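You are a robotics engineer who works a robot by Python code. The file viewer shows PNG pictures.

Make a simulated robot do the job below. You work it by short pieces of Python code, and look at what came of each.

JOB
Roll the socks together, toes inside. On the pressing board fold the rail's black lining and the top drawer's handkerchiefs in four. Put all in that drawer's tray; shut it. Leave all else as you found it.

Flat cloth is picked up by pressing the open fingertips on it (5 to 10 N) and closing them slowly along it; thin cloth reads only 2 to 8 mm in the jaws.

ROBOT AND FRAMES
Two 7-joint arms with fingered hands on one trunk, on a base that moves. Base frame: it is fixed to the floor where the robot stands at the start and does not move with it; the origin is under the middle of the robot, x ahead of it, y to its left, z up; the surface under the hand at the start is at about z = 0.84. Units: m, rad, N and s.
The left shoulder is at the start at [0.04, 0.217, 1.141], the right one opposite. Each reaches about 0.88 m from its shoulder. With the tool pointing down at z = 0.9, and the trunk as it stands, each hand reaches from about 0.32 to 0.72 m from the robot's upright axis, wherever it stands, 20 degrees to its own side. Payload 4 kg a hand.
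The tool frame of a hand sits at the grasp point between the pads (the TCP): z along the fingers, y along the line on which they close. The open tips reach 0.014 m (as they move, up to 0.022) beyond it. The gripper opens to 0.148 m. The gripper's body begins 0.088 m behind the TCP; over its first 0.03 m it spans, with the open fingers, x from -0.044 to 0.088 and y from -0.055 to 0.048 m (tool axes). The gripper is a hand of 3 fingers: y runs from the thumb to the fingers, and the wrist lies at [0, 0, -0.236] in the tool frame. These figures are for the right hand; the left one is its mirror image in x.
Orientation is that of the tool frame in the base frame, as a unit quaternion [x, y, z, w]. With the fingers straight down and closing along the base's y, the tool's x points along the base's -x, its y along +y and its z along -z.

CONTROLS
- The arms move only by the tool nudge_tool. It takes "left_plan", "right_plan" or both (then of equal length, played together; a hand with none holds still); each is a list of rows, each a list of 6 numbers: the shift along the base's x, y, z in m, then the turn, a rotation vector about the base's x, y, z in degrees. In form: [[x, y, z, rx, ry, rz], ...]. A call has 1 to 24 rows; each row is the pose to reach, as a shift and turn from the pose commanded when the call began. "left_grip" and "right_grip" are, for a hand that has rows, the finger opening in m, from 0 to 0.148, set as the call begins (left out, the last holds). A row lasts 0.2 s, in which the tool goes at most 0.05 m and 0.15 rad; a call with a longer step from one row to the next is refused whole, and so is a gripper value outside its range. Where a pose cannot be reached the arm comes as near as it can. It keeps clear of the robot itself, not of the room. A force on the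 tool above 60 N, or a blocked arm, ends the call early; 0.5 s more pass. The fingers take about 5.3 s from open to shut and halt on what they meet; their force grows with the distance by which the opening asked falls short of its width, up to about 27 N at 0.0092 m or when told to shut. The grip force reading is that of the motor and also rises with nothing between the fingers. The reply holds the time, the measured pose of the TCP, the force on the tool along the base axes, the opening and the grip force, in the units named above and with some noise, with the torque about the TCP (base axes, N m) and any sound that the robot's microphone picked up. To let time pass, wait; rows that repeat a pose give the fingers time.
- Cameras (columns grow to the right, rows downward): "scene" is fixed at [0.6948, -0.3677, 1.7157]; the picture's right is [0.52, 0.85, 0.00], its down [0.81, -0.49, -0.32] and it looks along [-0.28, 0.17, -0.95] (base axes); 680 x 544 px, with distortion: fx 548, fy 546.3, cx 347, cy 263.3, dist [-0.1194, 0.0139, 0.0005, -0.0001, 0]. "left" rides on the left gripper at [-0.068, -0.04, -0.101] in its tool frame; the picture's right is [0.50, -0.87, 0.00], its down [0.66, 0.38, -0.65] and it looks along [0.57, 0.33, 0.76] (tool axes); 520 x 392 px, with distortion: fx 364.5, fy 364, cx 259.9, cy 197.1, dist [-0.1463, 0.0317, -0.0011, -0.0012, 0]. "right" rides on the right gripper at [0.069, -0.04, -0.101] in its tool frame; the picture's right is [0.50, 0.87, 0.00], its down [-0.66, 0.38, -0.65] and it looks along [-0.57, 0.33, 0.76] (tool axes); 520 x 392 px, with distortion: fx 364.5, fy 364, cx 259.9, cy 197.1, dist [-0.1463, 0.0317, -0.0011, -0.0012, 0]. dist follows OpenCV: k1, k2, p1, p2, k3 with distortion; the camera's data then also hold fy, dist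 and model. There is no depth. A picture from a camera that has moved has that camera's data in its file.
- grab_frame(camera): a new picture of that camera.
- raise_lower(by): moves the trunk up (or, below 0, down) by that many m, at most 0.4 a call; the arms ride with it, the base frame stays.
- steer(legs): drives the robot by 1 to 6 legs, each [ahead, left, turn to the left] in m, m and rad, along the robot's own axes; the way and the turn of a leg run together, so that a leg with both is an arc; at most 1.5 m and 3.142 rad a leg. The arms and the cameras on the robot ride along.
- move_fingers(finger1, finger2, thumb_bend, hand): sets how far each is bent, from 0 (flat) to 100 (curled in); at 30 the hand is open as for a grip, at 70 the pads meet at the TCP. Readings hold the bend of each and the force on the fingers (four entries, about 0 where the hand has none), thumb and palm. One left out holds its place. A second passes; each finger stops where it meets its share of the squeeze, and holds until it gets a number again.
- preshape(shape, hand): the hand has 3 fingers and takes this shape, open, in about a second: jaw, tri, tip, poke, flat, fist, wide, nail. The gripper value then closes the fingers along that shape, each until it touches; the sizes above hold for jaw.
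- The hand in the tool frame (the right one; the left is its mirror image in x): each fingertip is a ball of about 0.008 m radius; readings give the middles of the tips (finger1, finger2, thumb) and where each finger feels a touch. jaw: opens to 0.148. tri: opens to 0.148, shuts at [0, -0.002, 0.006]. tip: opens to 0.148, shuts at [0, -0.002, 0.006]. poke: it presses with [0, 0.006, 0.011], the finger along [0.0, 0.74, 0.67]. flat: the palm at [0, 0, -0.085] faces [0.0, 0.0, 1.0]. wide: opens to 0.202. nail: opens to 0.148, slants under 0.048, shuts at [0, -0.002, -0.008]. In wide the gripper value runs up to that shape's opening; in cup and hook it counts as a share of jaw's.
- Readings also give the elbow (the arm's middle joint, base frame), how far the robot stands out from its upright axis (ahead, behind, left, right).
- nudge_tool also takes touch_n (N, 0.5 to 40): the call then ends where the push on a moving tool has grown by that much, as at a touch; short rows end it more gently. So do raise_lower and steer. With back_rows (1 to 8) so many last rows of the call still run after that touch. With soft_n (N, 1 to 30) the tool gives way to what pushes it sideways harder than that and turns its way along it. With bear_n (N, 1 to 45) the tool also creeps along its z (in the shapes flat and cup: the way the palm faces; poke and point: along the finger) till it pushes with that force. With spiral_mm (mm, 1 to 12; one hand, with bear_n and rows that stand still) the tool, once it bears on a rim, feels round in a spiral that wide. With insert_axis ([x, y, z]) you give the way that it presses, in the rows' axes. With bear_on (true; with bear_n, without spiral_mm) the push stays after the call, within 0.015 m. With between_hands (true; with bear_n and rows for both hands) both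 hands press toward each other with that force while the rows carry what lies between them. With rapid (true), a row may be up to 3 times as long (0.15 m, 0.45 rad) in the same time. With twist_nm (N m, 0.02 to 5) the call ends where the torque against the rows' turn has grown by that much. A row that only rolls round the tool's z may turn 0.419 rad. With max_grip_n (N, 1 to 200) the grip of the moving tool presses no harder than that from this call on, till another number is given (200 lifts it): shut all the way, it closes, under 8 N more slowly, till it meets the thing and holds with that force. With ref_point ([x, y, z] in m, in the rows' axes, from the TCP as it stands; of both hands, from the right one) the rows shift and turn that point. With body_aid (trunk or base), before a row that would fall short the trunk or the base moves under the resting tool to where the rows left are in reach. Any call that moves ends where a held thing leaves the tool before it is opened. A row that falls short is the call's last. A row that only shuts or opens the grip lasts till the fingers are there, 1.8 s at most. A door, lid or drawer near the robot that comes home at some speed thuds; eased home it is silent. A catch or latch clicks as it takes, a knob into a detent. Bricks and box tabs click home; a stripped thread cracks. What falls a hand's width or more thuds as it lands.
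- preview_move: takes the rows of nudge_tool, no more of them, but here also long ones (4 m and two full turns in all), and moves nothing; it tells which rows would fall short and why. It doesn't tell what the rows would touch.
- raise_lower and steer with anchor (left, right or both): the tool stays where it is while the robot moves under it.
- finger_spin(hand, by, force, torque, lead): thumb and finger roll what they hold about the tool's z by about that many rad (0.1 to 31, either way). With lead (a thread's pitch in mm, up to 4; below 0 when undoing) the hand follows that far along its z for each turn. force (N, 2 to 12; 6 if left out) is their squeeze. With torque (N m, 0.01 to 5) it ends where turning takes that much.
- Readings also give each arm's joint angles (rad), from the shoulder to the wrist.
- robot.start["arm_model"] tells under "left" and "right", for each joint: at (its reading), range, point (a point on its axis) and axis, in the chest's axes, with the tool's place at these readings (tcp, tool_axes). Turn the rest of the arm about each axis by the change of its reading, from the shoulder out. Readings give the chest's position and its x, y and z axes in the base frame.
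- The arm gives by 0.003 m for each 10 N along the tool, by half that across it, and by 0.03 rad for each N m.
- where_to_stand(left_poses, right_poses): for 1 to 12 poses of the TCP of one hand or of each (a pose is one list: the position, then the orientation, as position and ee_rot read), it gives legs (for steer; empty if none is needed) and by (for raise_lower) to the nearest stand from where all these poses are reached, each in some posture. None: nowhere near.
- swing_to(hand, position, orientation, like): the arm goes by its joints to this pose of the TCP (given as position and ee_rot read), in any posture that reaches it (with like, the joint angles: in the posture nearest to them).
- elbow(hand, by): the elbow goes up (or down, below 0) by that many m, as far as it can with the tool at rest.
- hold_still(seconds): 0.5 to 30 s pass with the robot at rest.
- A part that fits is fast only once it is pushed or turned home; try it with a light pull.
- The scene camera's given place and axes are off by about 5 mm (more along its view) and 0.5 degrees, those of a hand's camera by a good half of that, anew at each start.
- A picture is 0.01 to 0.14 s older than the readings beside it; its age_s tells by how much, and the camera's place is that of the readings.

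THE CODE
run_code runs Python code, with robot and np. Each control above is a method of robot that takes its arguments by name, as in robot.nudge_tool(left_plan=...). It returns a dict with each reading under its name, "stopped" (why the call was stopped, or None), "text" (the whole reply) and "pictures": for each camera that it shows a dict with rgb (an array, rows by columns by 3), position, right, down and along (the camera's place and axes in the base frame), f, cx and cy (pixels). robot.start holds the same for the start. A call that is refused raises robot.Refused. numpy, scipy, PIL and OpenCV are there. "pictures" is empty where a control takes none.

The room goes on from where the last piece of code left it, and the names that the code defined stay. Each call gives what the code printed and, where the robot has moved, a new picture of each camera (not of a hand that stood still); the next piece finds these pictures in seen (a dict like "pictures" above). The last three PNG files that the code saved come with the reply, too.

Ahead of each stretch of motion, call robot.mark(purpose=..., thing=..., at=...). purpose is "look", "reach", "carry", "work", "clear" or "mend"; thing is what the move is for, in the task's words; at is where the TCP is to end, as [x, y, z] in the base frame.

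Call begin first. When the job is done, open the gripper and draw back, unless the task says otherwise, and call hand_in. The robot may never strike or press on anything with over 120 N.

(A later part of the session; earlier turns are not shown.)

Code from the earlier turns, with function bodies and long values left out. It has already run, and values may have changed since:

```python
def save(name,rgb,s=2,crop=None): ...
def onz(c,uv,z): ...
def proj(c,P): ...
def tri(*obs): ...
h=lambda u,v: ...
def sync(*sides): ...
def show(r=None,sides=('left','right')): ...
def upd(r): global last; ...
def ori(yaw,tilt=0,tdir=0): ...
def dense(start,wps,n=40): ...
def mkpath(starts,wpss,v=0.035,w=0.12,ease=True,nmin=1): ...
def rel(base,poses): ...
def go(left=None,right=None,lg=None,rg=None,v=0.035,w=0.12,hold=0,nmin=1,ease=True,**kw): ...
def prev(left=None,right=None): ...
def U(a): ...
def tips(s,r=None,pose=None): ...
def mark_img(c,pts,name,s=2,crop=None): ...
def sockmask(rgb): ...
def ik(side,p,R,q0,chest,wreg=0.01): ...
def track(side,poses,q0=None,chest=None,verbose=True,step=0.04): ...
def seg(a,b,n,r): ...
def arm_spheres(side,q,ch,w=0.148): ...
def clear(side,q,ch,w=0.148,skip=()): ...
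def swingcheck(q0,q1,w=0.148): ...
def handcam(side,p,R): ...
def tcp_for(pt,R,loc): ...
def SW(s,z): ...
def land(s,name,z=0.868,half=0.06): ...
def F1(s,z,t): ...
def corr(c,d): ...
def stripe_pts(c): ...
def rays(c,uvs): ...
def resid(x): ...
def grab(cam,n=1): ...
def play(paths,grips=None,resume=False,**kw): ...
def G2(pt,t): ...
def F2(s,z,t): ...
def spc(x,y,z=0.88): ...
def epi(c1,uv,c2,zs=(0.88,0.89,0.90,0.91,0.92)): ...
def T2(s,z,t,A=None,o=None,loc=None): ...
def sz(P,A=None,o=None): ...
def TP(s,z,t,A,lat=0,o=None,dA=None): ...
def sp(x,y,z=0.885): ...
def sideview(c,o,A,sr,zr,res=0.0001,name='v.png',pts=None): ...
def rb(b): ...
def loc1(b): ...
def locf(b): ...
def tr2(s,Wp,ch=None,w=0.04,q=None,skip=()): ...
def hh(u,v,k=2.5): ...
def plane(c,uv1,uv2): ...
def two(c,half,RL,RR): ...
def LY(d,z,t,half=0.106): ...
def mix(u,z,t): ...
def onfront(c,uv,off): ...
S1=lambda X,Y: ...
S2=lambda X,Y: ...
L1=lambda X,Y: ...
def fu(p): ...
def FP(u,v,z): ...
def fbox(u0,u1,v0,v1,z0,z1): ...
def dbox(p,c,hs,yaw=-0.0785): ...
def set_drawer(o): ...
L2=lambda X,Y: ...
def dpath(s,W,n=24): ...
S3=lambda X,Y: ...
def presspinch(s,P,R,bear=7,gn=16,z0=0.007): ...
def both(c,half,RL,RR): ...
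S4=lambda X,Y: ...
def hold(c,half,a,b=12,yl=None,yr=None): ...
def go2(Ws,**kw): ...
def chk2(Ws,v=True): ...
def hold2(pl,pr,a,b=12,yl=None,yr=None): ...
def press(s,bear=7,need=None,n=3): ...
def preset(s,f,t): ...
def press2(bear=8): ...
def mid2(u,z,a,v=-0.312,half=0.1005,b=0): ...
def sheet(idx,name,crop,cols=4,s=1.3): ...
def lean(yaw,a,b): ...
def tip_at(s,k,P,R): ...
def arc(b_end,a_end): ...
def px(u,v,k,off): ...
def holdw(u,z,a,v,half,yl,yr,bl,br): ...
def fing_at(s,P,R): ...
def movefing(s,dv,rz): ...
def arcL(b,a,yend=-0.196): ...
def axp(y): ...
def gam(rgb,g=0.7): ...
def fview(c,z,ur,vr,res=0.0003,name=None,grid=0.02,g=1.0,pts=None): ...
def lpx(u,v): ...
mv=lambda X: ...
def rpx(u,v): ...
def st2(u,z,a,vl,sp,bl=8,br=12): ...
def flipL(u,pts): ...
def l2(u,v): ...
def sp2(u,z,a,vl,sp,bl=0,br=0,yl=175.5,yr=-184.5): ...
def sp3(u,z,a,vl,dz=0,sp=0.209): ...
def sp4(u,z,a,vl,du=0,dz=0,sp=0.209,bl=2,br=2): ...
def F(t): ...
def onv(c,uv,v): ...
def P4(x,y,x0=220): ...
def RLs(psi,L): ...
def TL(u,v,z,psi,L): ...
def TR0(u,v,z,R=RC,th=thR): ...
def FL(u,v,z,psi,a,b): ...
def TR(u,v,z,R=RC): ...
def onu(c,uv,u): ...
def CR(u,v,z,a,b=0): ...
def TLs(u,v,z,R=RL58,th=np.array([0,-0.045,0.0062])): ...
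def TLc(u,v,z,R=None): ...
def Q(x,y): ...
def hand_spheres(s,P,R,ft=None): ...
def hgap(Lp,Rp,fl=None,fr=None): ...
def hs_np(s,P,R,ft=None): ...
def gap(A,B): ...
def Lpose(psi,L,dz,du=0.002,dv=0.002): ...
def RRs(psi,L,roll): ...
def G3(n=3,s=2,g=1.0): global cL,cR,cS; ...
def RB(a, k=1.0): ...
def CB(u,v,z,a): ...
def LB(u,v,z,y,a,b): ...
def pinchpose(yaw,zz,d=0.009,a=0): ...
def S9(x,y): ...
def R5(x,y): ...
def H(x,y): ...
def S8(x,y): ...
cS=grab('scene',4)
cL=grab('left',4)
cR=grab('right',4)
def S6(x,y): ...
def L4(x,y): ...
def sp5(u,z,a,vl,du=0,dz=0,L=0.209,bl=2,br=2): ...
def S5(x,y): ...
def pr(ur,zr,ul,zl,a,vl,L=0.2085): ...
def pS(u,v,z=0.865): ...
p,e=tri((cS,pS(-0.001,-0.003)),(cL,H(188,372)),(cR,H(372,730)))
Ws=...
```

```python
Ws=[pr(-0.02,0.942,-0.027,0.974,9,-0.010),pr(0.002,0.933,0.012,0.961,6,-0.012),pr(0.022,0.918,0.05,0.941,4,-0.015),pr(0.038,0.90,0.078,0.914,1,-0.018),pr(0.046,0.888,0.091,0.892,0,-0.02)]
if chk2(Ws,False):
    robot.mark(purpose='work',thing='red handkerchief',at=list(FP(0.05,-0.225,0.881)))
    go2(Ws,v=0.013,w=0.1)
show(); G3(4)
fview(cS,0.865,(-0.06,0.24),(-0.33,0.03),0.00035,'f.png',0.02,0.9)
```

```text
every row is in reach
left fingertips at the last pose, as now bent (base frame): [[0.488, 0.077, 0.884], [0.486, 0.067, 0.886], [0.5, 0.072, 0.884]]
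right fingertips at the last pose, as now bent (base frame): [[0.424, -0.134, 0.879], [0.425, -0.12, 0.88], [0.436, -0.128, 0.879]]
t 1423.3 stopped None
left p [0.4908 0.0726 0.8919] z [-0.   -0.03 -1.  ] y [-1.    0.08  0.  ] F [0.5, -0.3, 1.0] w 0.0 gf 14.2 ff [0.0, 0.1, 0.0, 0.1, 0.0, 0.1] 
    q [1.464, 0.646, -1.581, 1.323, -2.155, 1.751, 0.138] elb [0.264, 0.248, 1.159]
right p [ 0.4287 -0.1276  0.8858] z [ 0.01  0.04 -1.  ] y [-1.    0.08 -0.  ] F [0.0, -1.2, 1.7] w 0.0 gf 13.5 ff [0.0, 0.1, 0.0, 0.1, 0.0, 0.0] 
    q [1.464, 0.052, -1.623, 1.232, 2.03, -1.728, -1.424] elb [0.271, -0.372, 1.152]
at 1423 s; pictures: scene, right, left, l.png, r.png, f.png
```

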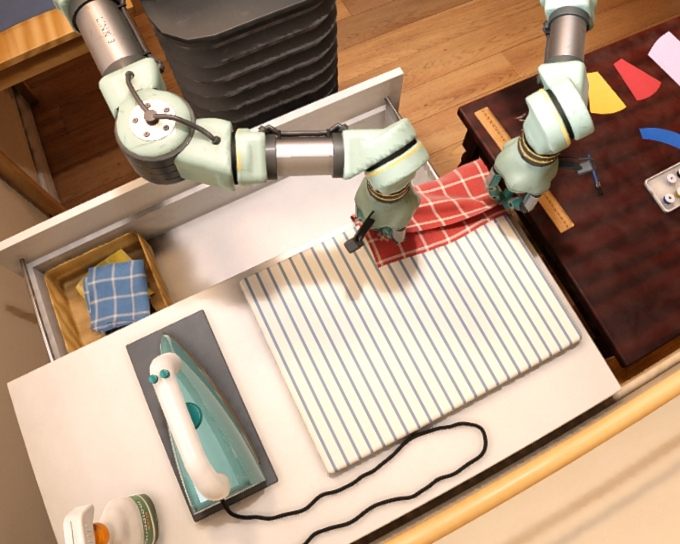

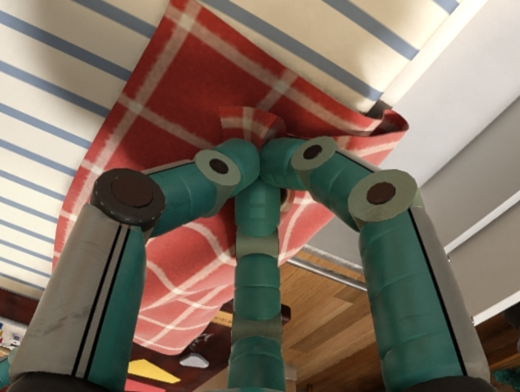

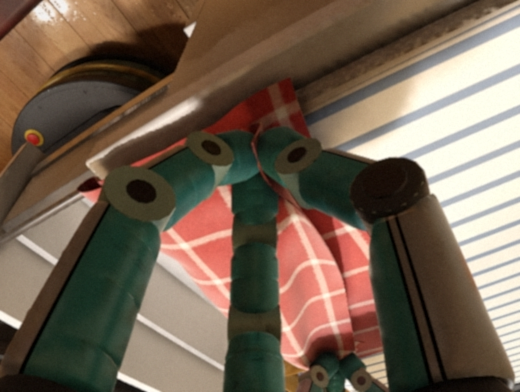

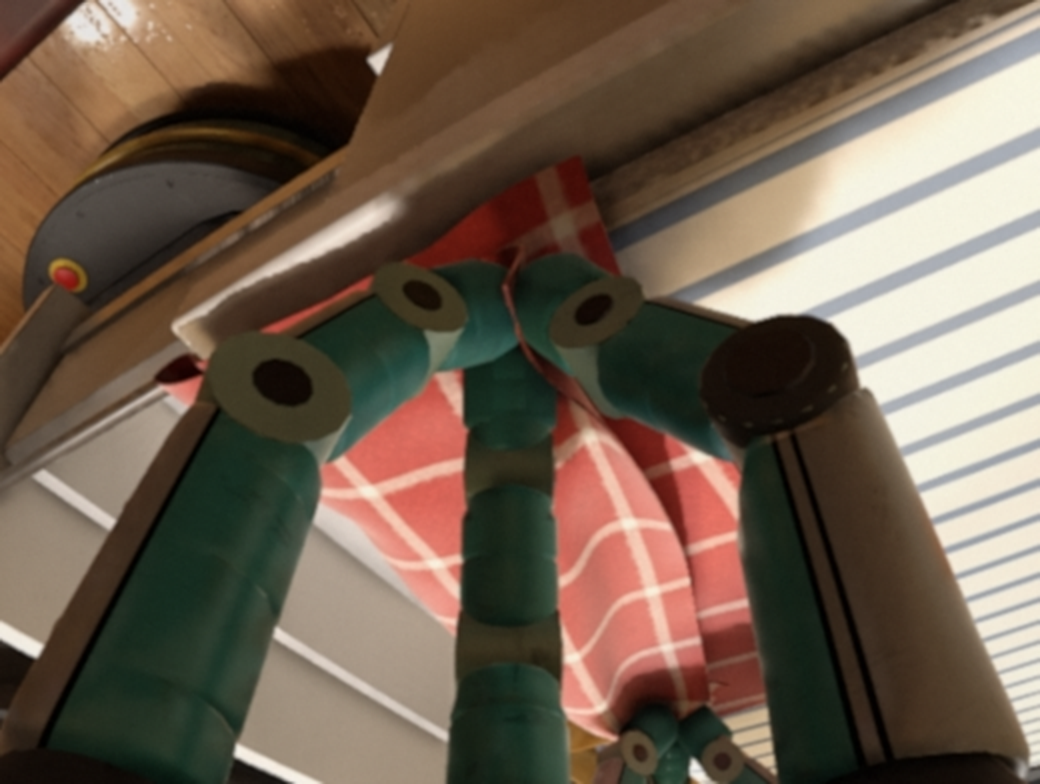

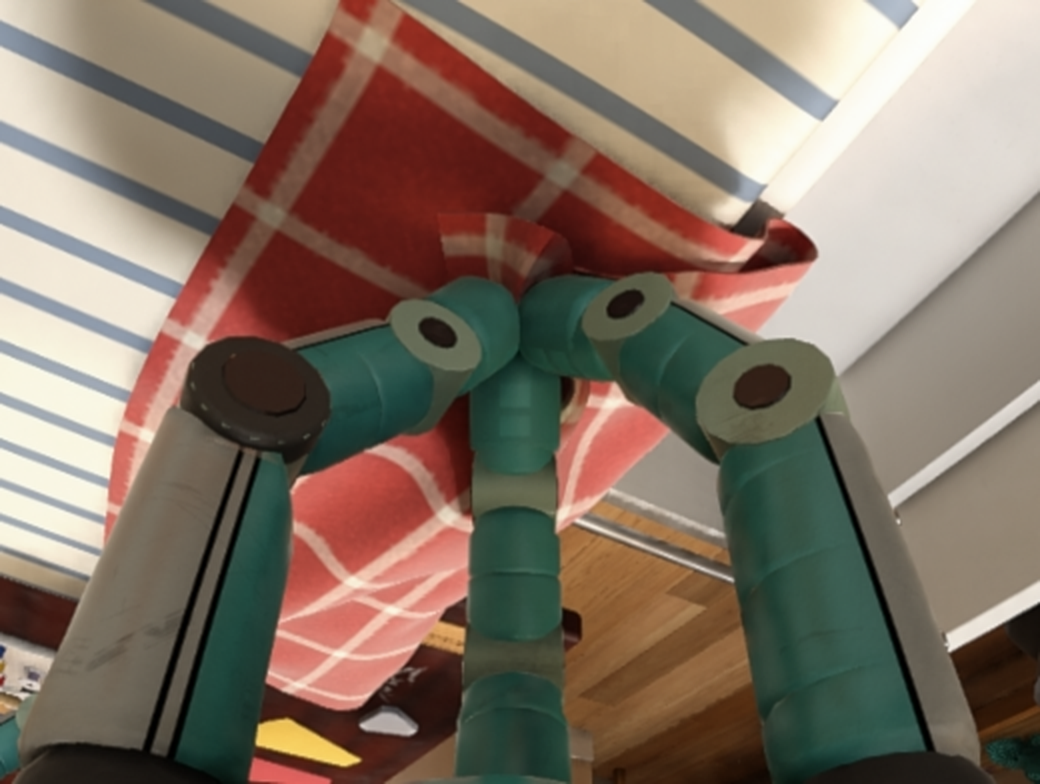

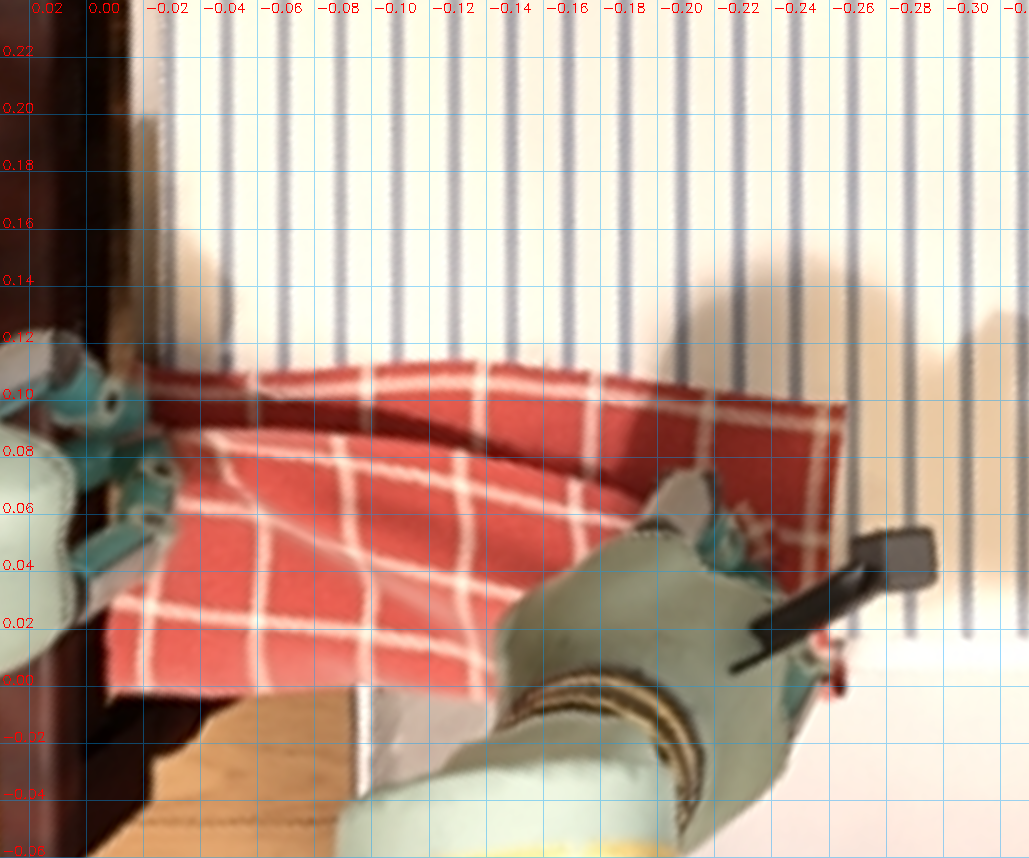

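```python
Ws=[pr(0.056,0.886,0.098,0.889,0,-0.02),pr(0.063,0.883,0.102,0.884,0,-0.02)]
if chk2(Ws,False):
    go2(Ws,v=0.008,w=0.1)
show(); G3(4)
fview(cS,0.865,(-0.06,0.24),(-0.33,0.03),0.00035,'f.png',0.02,0.9)
```

```text
every row is in reach
left fingertips at the last pose, as now bent (base frame): [[0.5, 0.076, 0.876], [0.497, 0.066, 0.878], [0.511, 0.071, 0.876]]
right fingertips at the last pose, as now bent (base frame): [[0.441, -0.137, 0.874], [0.443, -0.123, 0.875], [0.453, -0.131, 0.874]]
t 1424.6 stopped None
left p [0.5022 0.0715 0.8849] z [-0.   -0.03 -1.  ] y [-1.    0.08 -0.  ] F [0.0, -0.2, 1.6] w 0.0 gf 14.3 ff [0.1, 0.0, 0.1, 0.0, 0.1, 0.0] 
    q [1.454, 0.614, -1.583, 1.25, -2.149, 1.735, 0.103] elb [0.269, 0.238, 1.155]
right p [ 0.4454 -0.1304  0.8811] z [ 0.    0.04 -1.  ] y [-1.    0.08 -0.  ] F [-1.0, -1.4, 2.5] w 0.0 gf 13.7 ff [0.1, 0.0, 0.0, 0.1, 0.0, 0.0] 
    q [1.45, 0.026, -1.607, 1.131, 2.023, -1.733, -1.497] elb [0.27, -0.363, 1.147]
at 1425 s; pictures: scene, right, left, l.png, r.png, f.png
```

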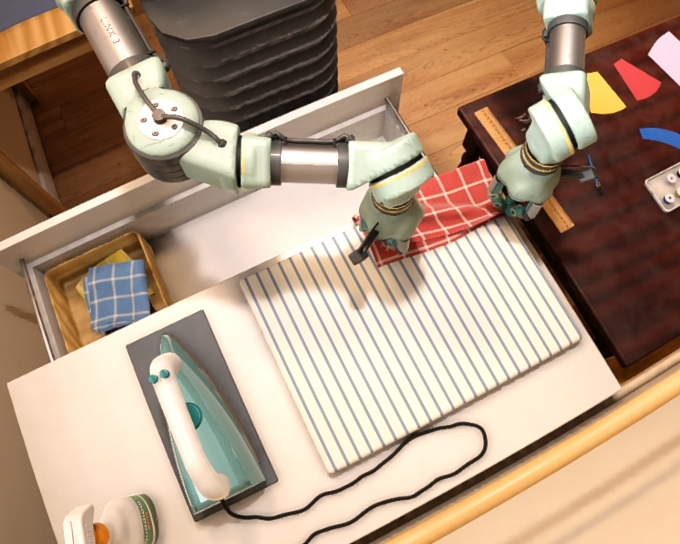

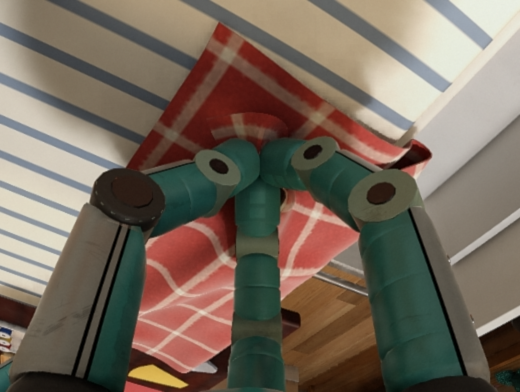

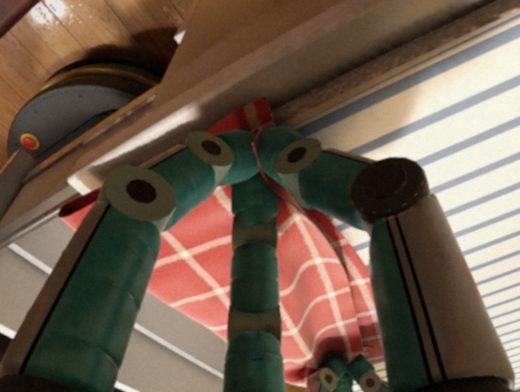

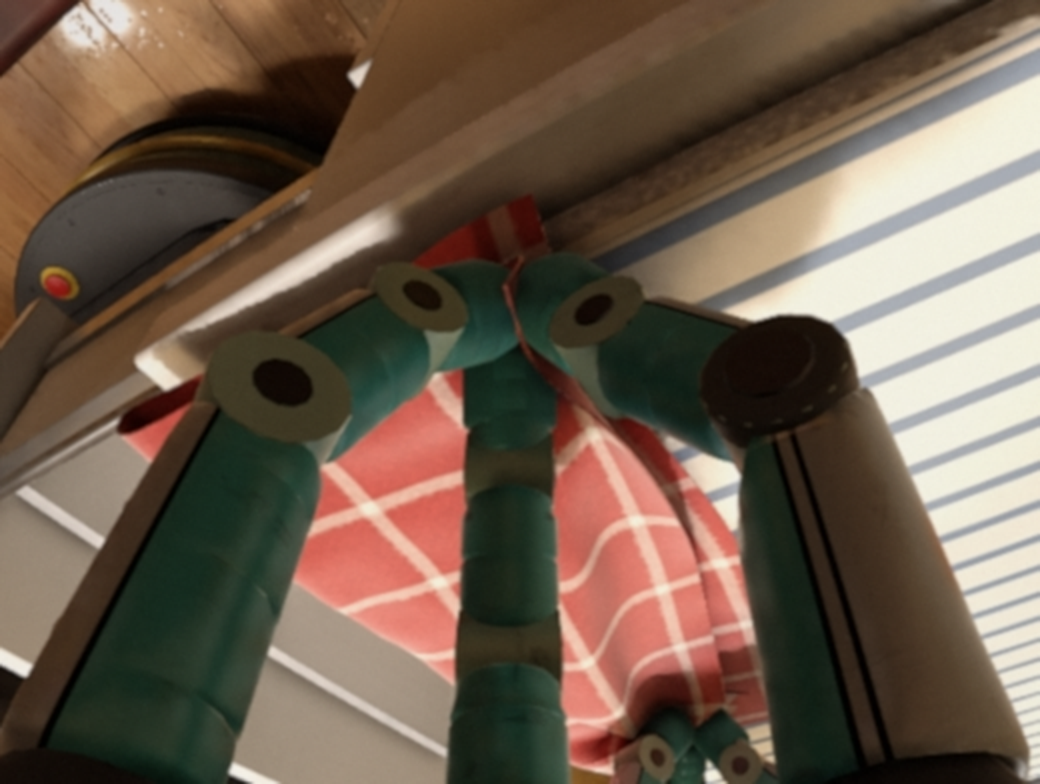

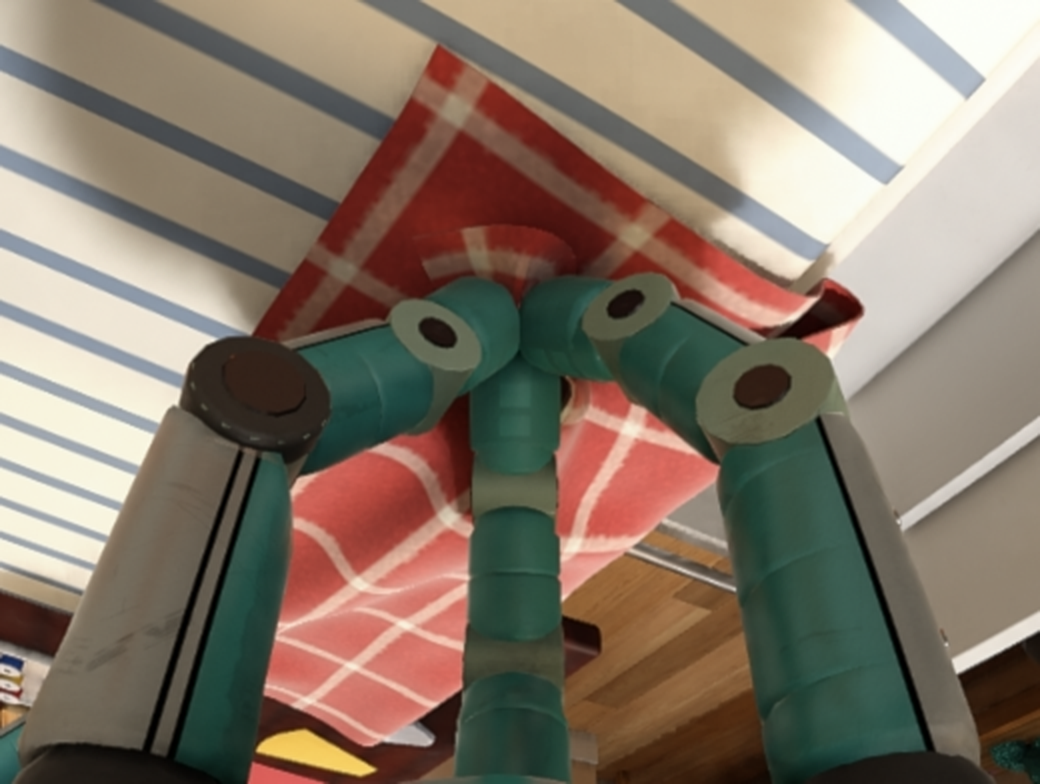

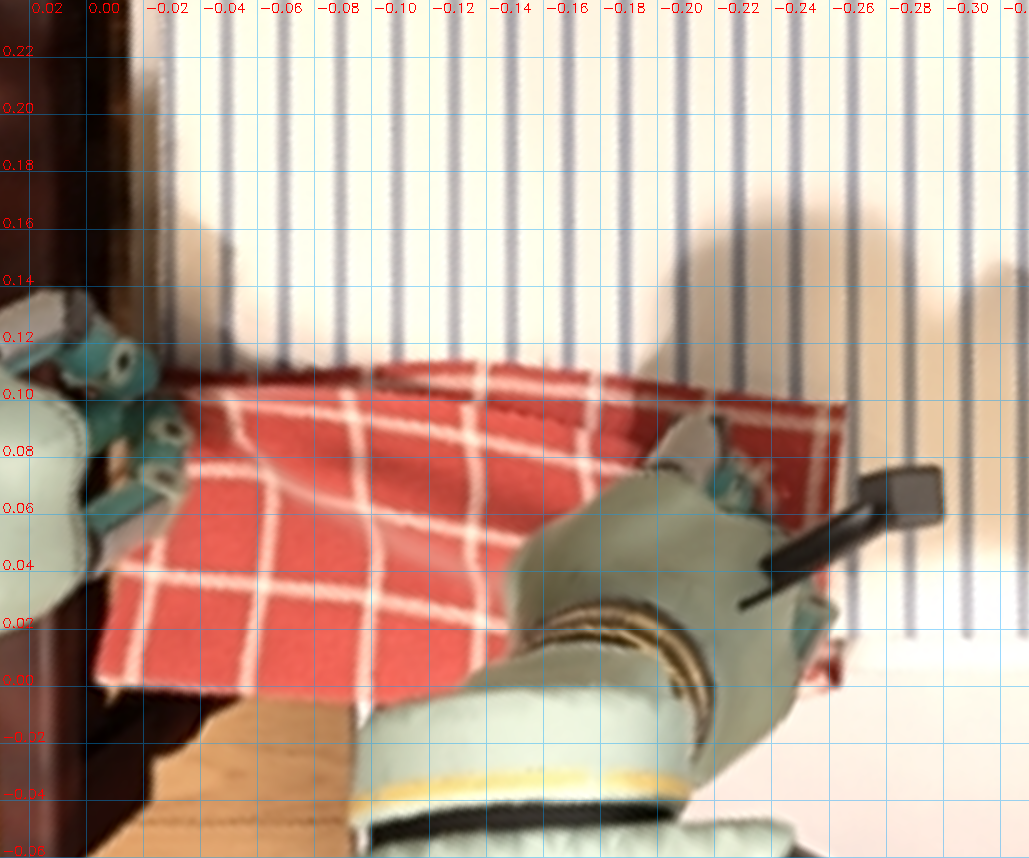

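```python
p,e=tri((cS,pS(0.002,-0.003)),(cL,H(120,430)),(cR,H(372,745))); print('fold L',fu(p),e)
p,e=tri((cS,pS(0.0,-0.264)),(cR,H(863,312))); print('fold R apex',fu(p),e)
for uv in [(863,312),(830,280),(805,293),(770,335)]: print(uv,onv(cR,H(*uv),-0.260))
for uv in [(120,430),(125,415),(200,378),(530,195),(420,260)]: print(uv,onv(cL,H(*uv),-0.007))
save('r.png',gam(cR['rgb'],0.7),5,(280,80,480,260))
save('l.png',gam(cL['rgb'],0.7),4,(40,80,320,300))
save('s.png',gam(cS['rgb'],0.9),6,(340,140,540,290))
```

```text
fold L [ 0.0048 -0.0046  0.8676] [0.0016, 0.0011, 0.0008]
fold R apex [-0.0021 -0.2623  0.8593] [0.0005, 0.0005]
(863, 312) [-0.0063 -0.26    0.8541]
(830, 280) [ 0.0016 -0.26    0.8477]
(805, 293) [ 0.0152 -0.26    0.8632]
(770, 335) [ 0.0327 -0.26    0.8887]
(120, 430) [ 0.0003 -0.007   0.8624]
(125, 415) [-0.0014 -0.007   0.8562]
(200, 378) [ 0.0281 -0.007   0.8595]
(530, 195) [ 0.1157 -0.007   0.859 ]
(420, 260) [ 0.0908 -0.007   0.8614]
at 1425 s; pictures: r.png, l.png, s.png
```

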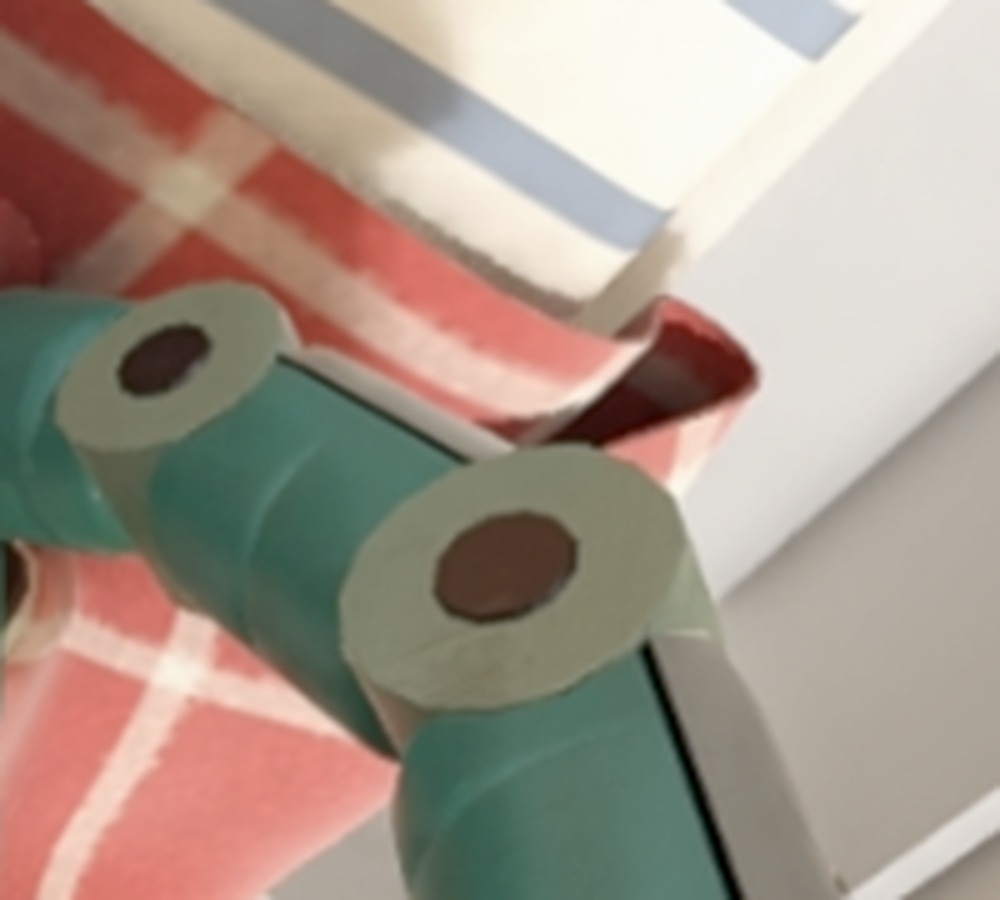

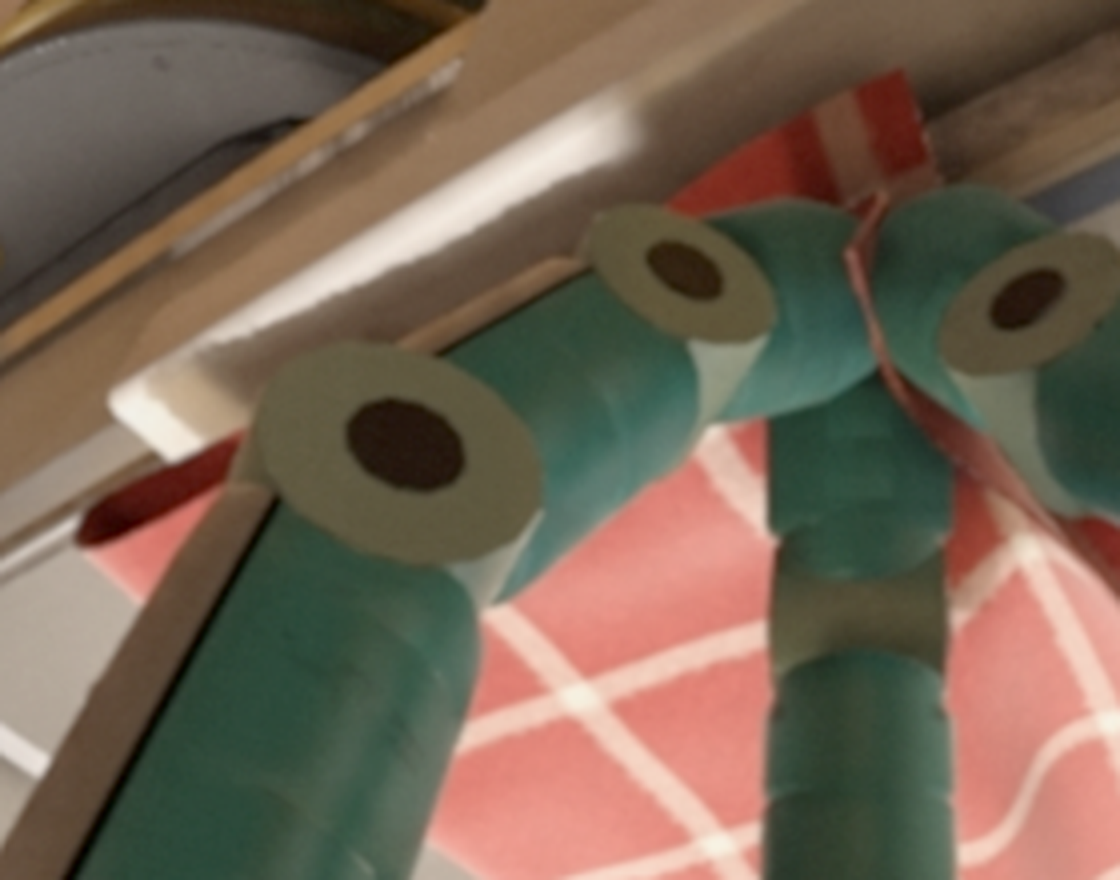

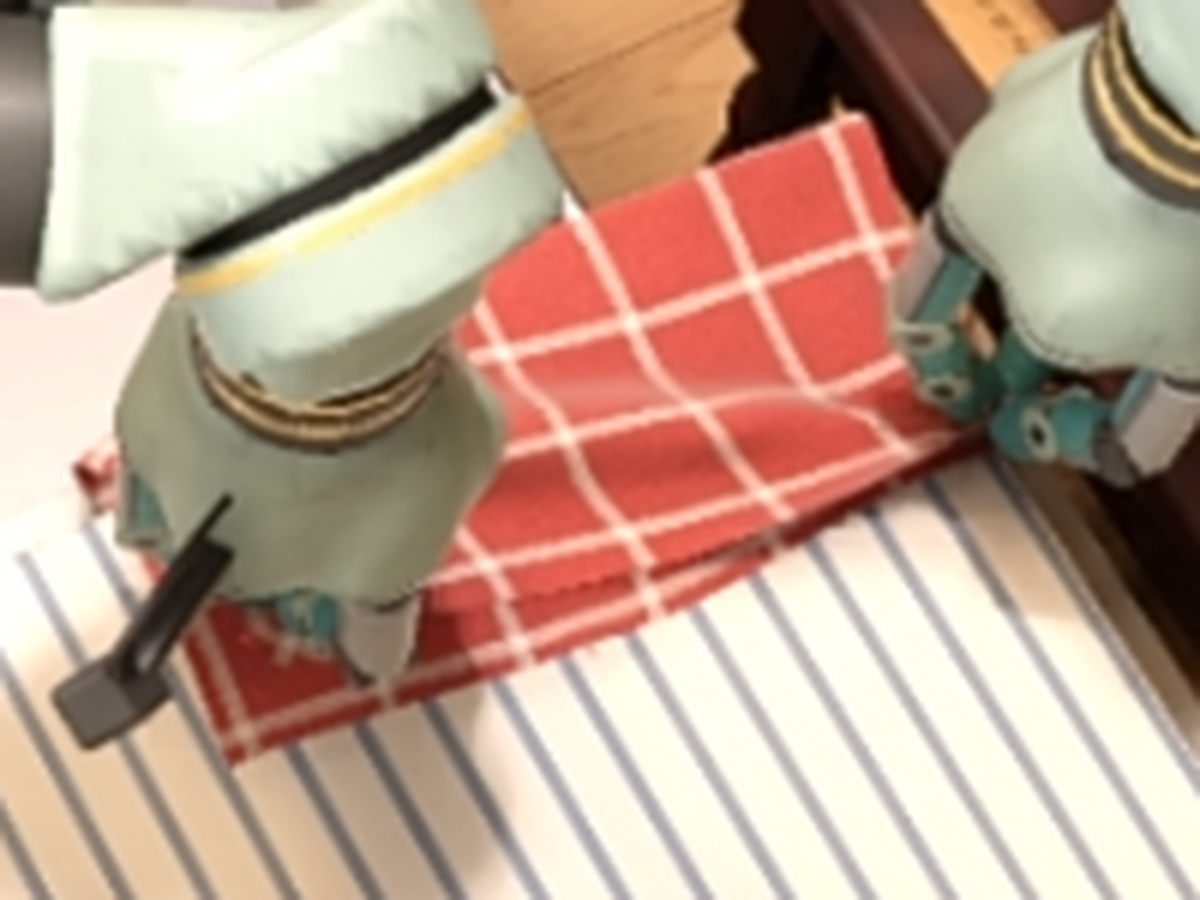

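```python
Ws=[pr(0.077,0.884,0.102,0.885,0,-0.02)]
if chk2(Ws,False):
    go2(Ws,v=0.006,w=0.1)
show(); G3(4)
fview(cS,0.865,(-0.06,0.24),(-0.33,0.03),0.00035,'f.png',0.02,0.9)
```

```text
every row is in reach
left fingertips at the last pose, as now bent (base frame): [[0.5, 0.076, 0.877], [0.497, 0.066, 0.879], [0.511, 0.071, 0.877]]
right fingertips at the last pose, as now bent (base frame): [[0.454, -0.14, 0.875], [0.457, -0.126, 0.876], [0.467, -0.134, 0.875]]
t 1426.3 stopped None
left p [0.5023 0.0717 0.8848] z [-0.   -0.03 -1.  ] y [-1.    0.08 -0.  ] F [0.2, -0.4, 0.8] w 0.0 gf 13.5 ff [0.0, 0.0, 0.0, 0.0, 0.1, 0.1] 
    q [1.454, 0.614, -1.581, 1.25, -2.149, 1.735, 0.103] elb [0.269, 0.238, 1.156]
right p [ 0.4599 -0.1339  0.8815] z [ 0.    0.04 -1.  ] y [-1.    0.08 -0.  ] F [-0.9, -1.7, 1.4] w 0.0 gf 13.9 ff [0.1, 0.0, 0.0, 0.2, 0.1, 0.0] 
    q [1.445, 0.005, -1.592, 1.045, 2.025, -1.744, -1.56] elb [0.27, -0.355, 1.146]
at 1426 s; pictures: scene, right, l.png, r.png, f.png
```

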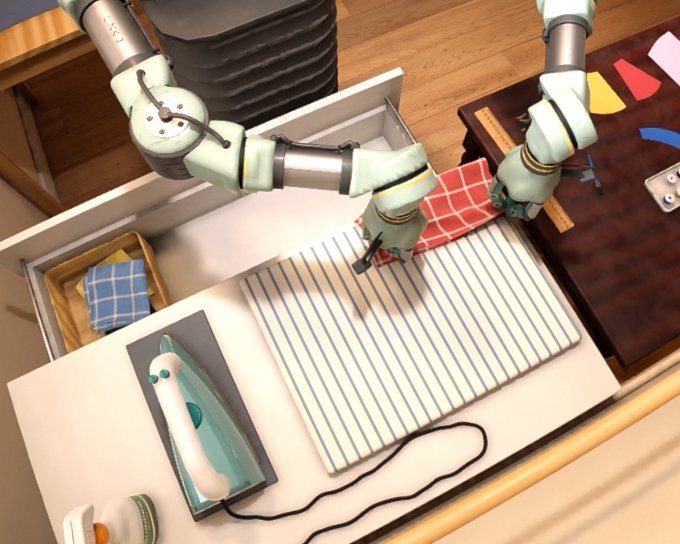

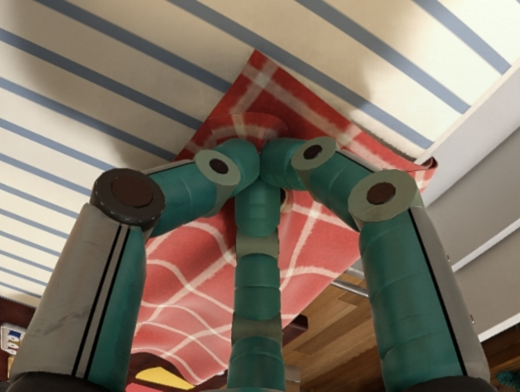

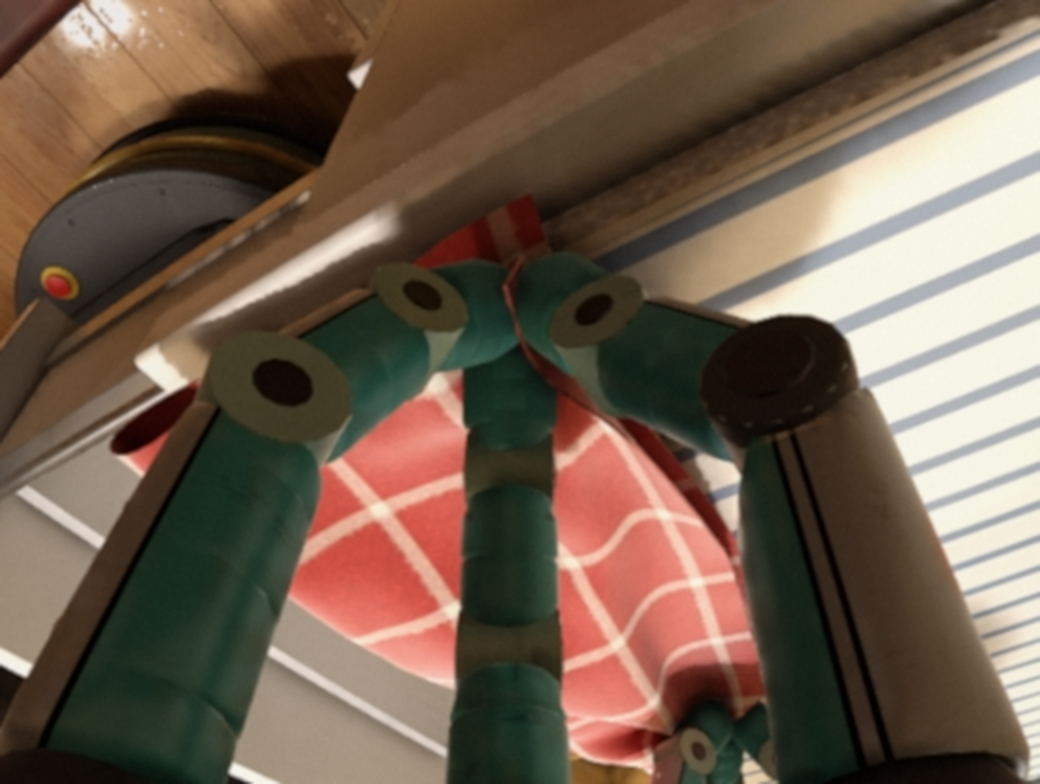

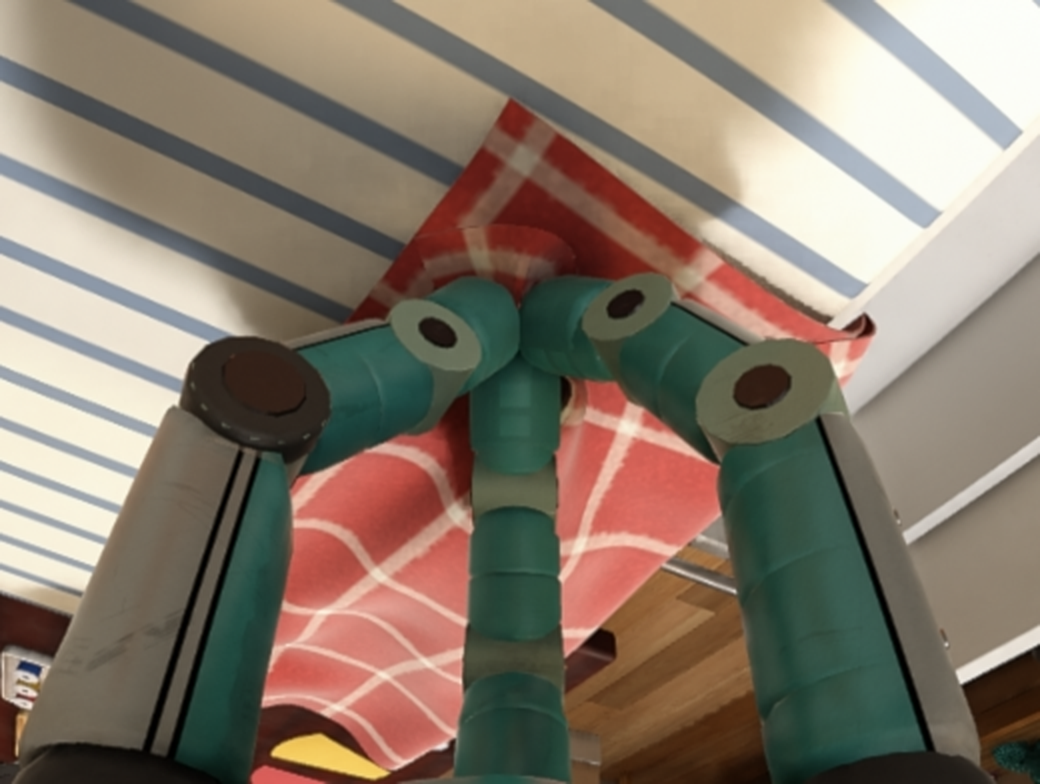

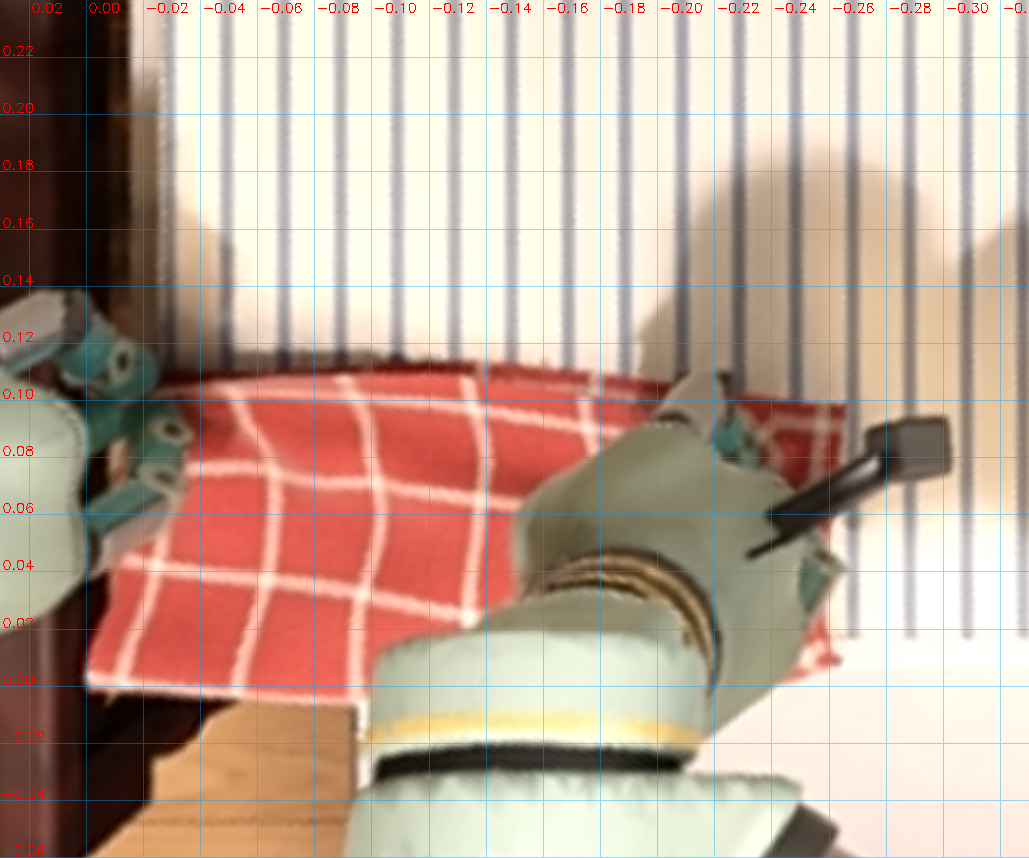

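```python
robot.mark(purpose='mend',thing='red handkerchief',at=list(FP(-0.04,-0.217,0.96)))
Ws=[pr(0.052,0.908,0.083,0.916,2,-0.017),pr(0.018,0.942,0.028,0.963,6,-0.013),pr(-0.011,0.972,-0.026,1.0,10,-0.009),pr(-0.036,0.983,-0.063,1.011,11,-0.0075),pr(-0.041,0.962,-0.063,0.99,10,-0.008)]
if chk2(Ws,False):
    go2(Ws,v=0.014,w=0.1)
show(); G3(4)
fview(cS,0.863,(-0.06,0.24),(-0.33,0.03),0.00035,'f.png',0.02,0.9)
```

```text
every row is in reach
left fingertips at the last pose, as now bent (base frame): [[0.338, 0.101, 0.982], [0.335, 0.091, 0.983], [0.348, 0.096, 0.984]]
right fingertips at the last pose, as now bent (base frame): [[0.339, -0.117, 0.952], [0.341, -0.103, 0.953], [0.351, -0.111, 0.954]]
t 1431.4 stopped None
left p [0.3381 0.0967 0.9902] z [ 0.17 -0.05 -0.98] y [-0.98  0.08 -0.17] F [0.2, -0.3, 1.1] w 0.0 gf 13.4 ff [0.0, 0.1, 0.1, 0.1, 0.1, 0.0] 
    q [1.6, 1.04, -1.489, 2.201, -2.244, 1.876, 0.56] elb [0.176, 0.359, 1.201]
right p [ 0.3435 -0.1112  0.9597] z [ 0.17  0.03 -0.98] y [-0.98  0.08 -0.17] F [-0.2, -1.6, 1.2] w 0.0 gf 13.9 ff [0.0, 0.0, 0.0, 0.0, 0.0, 0.1] 
    q [1.669, 0.113, -1.681, 1.784, 1.99, -1.717, -0.935] elb [0.27, -0.395, 1.225]
at 1431 s; pictures: scene, right, left, l.png, r.png, f.png
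```

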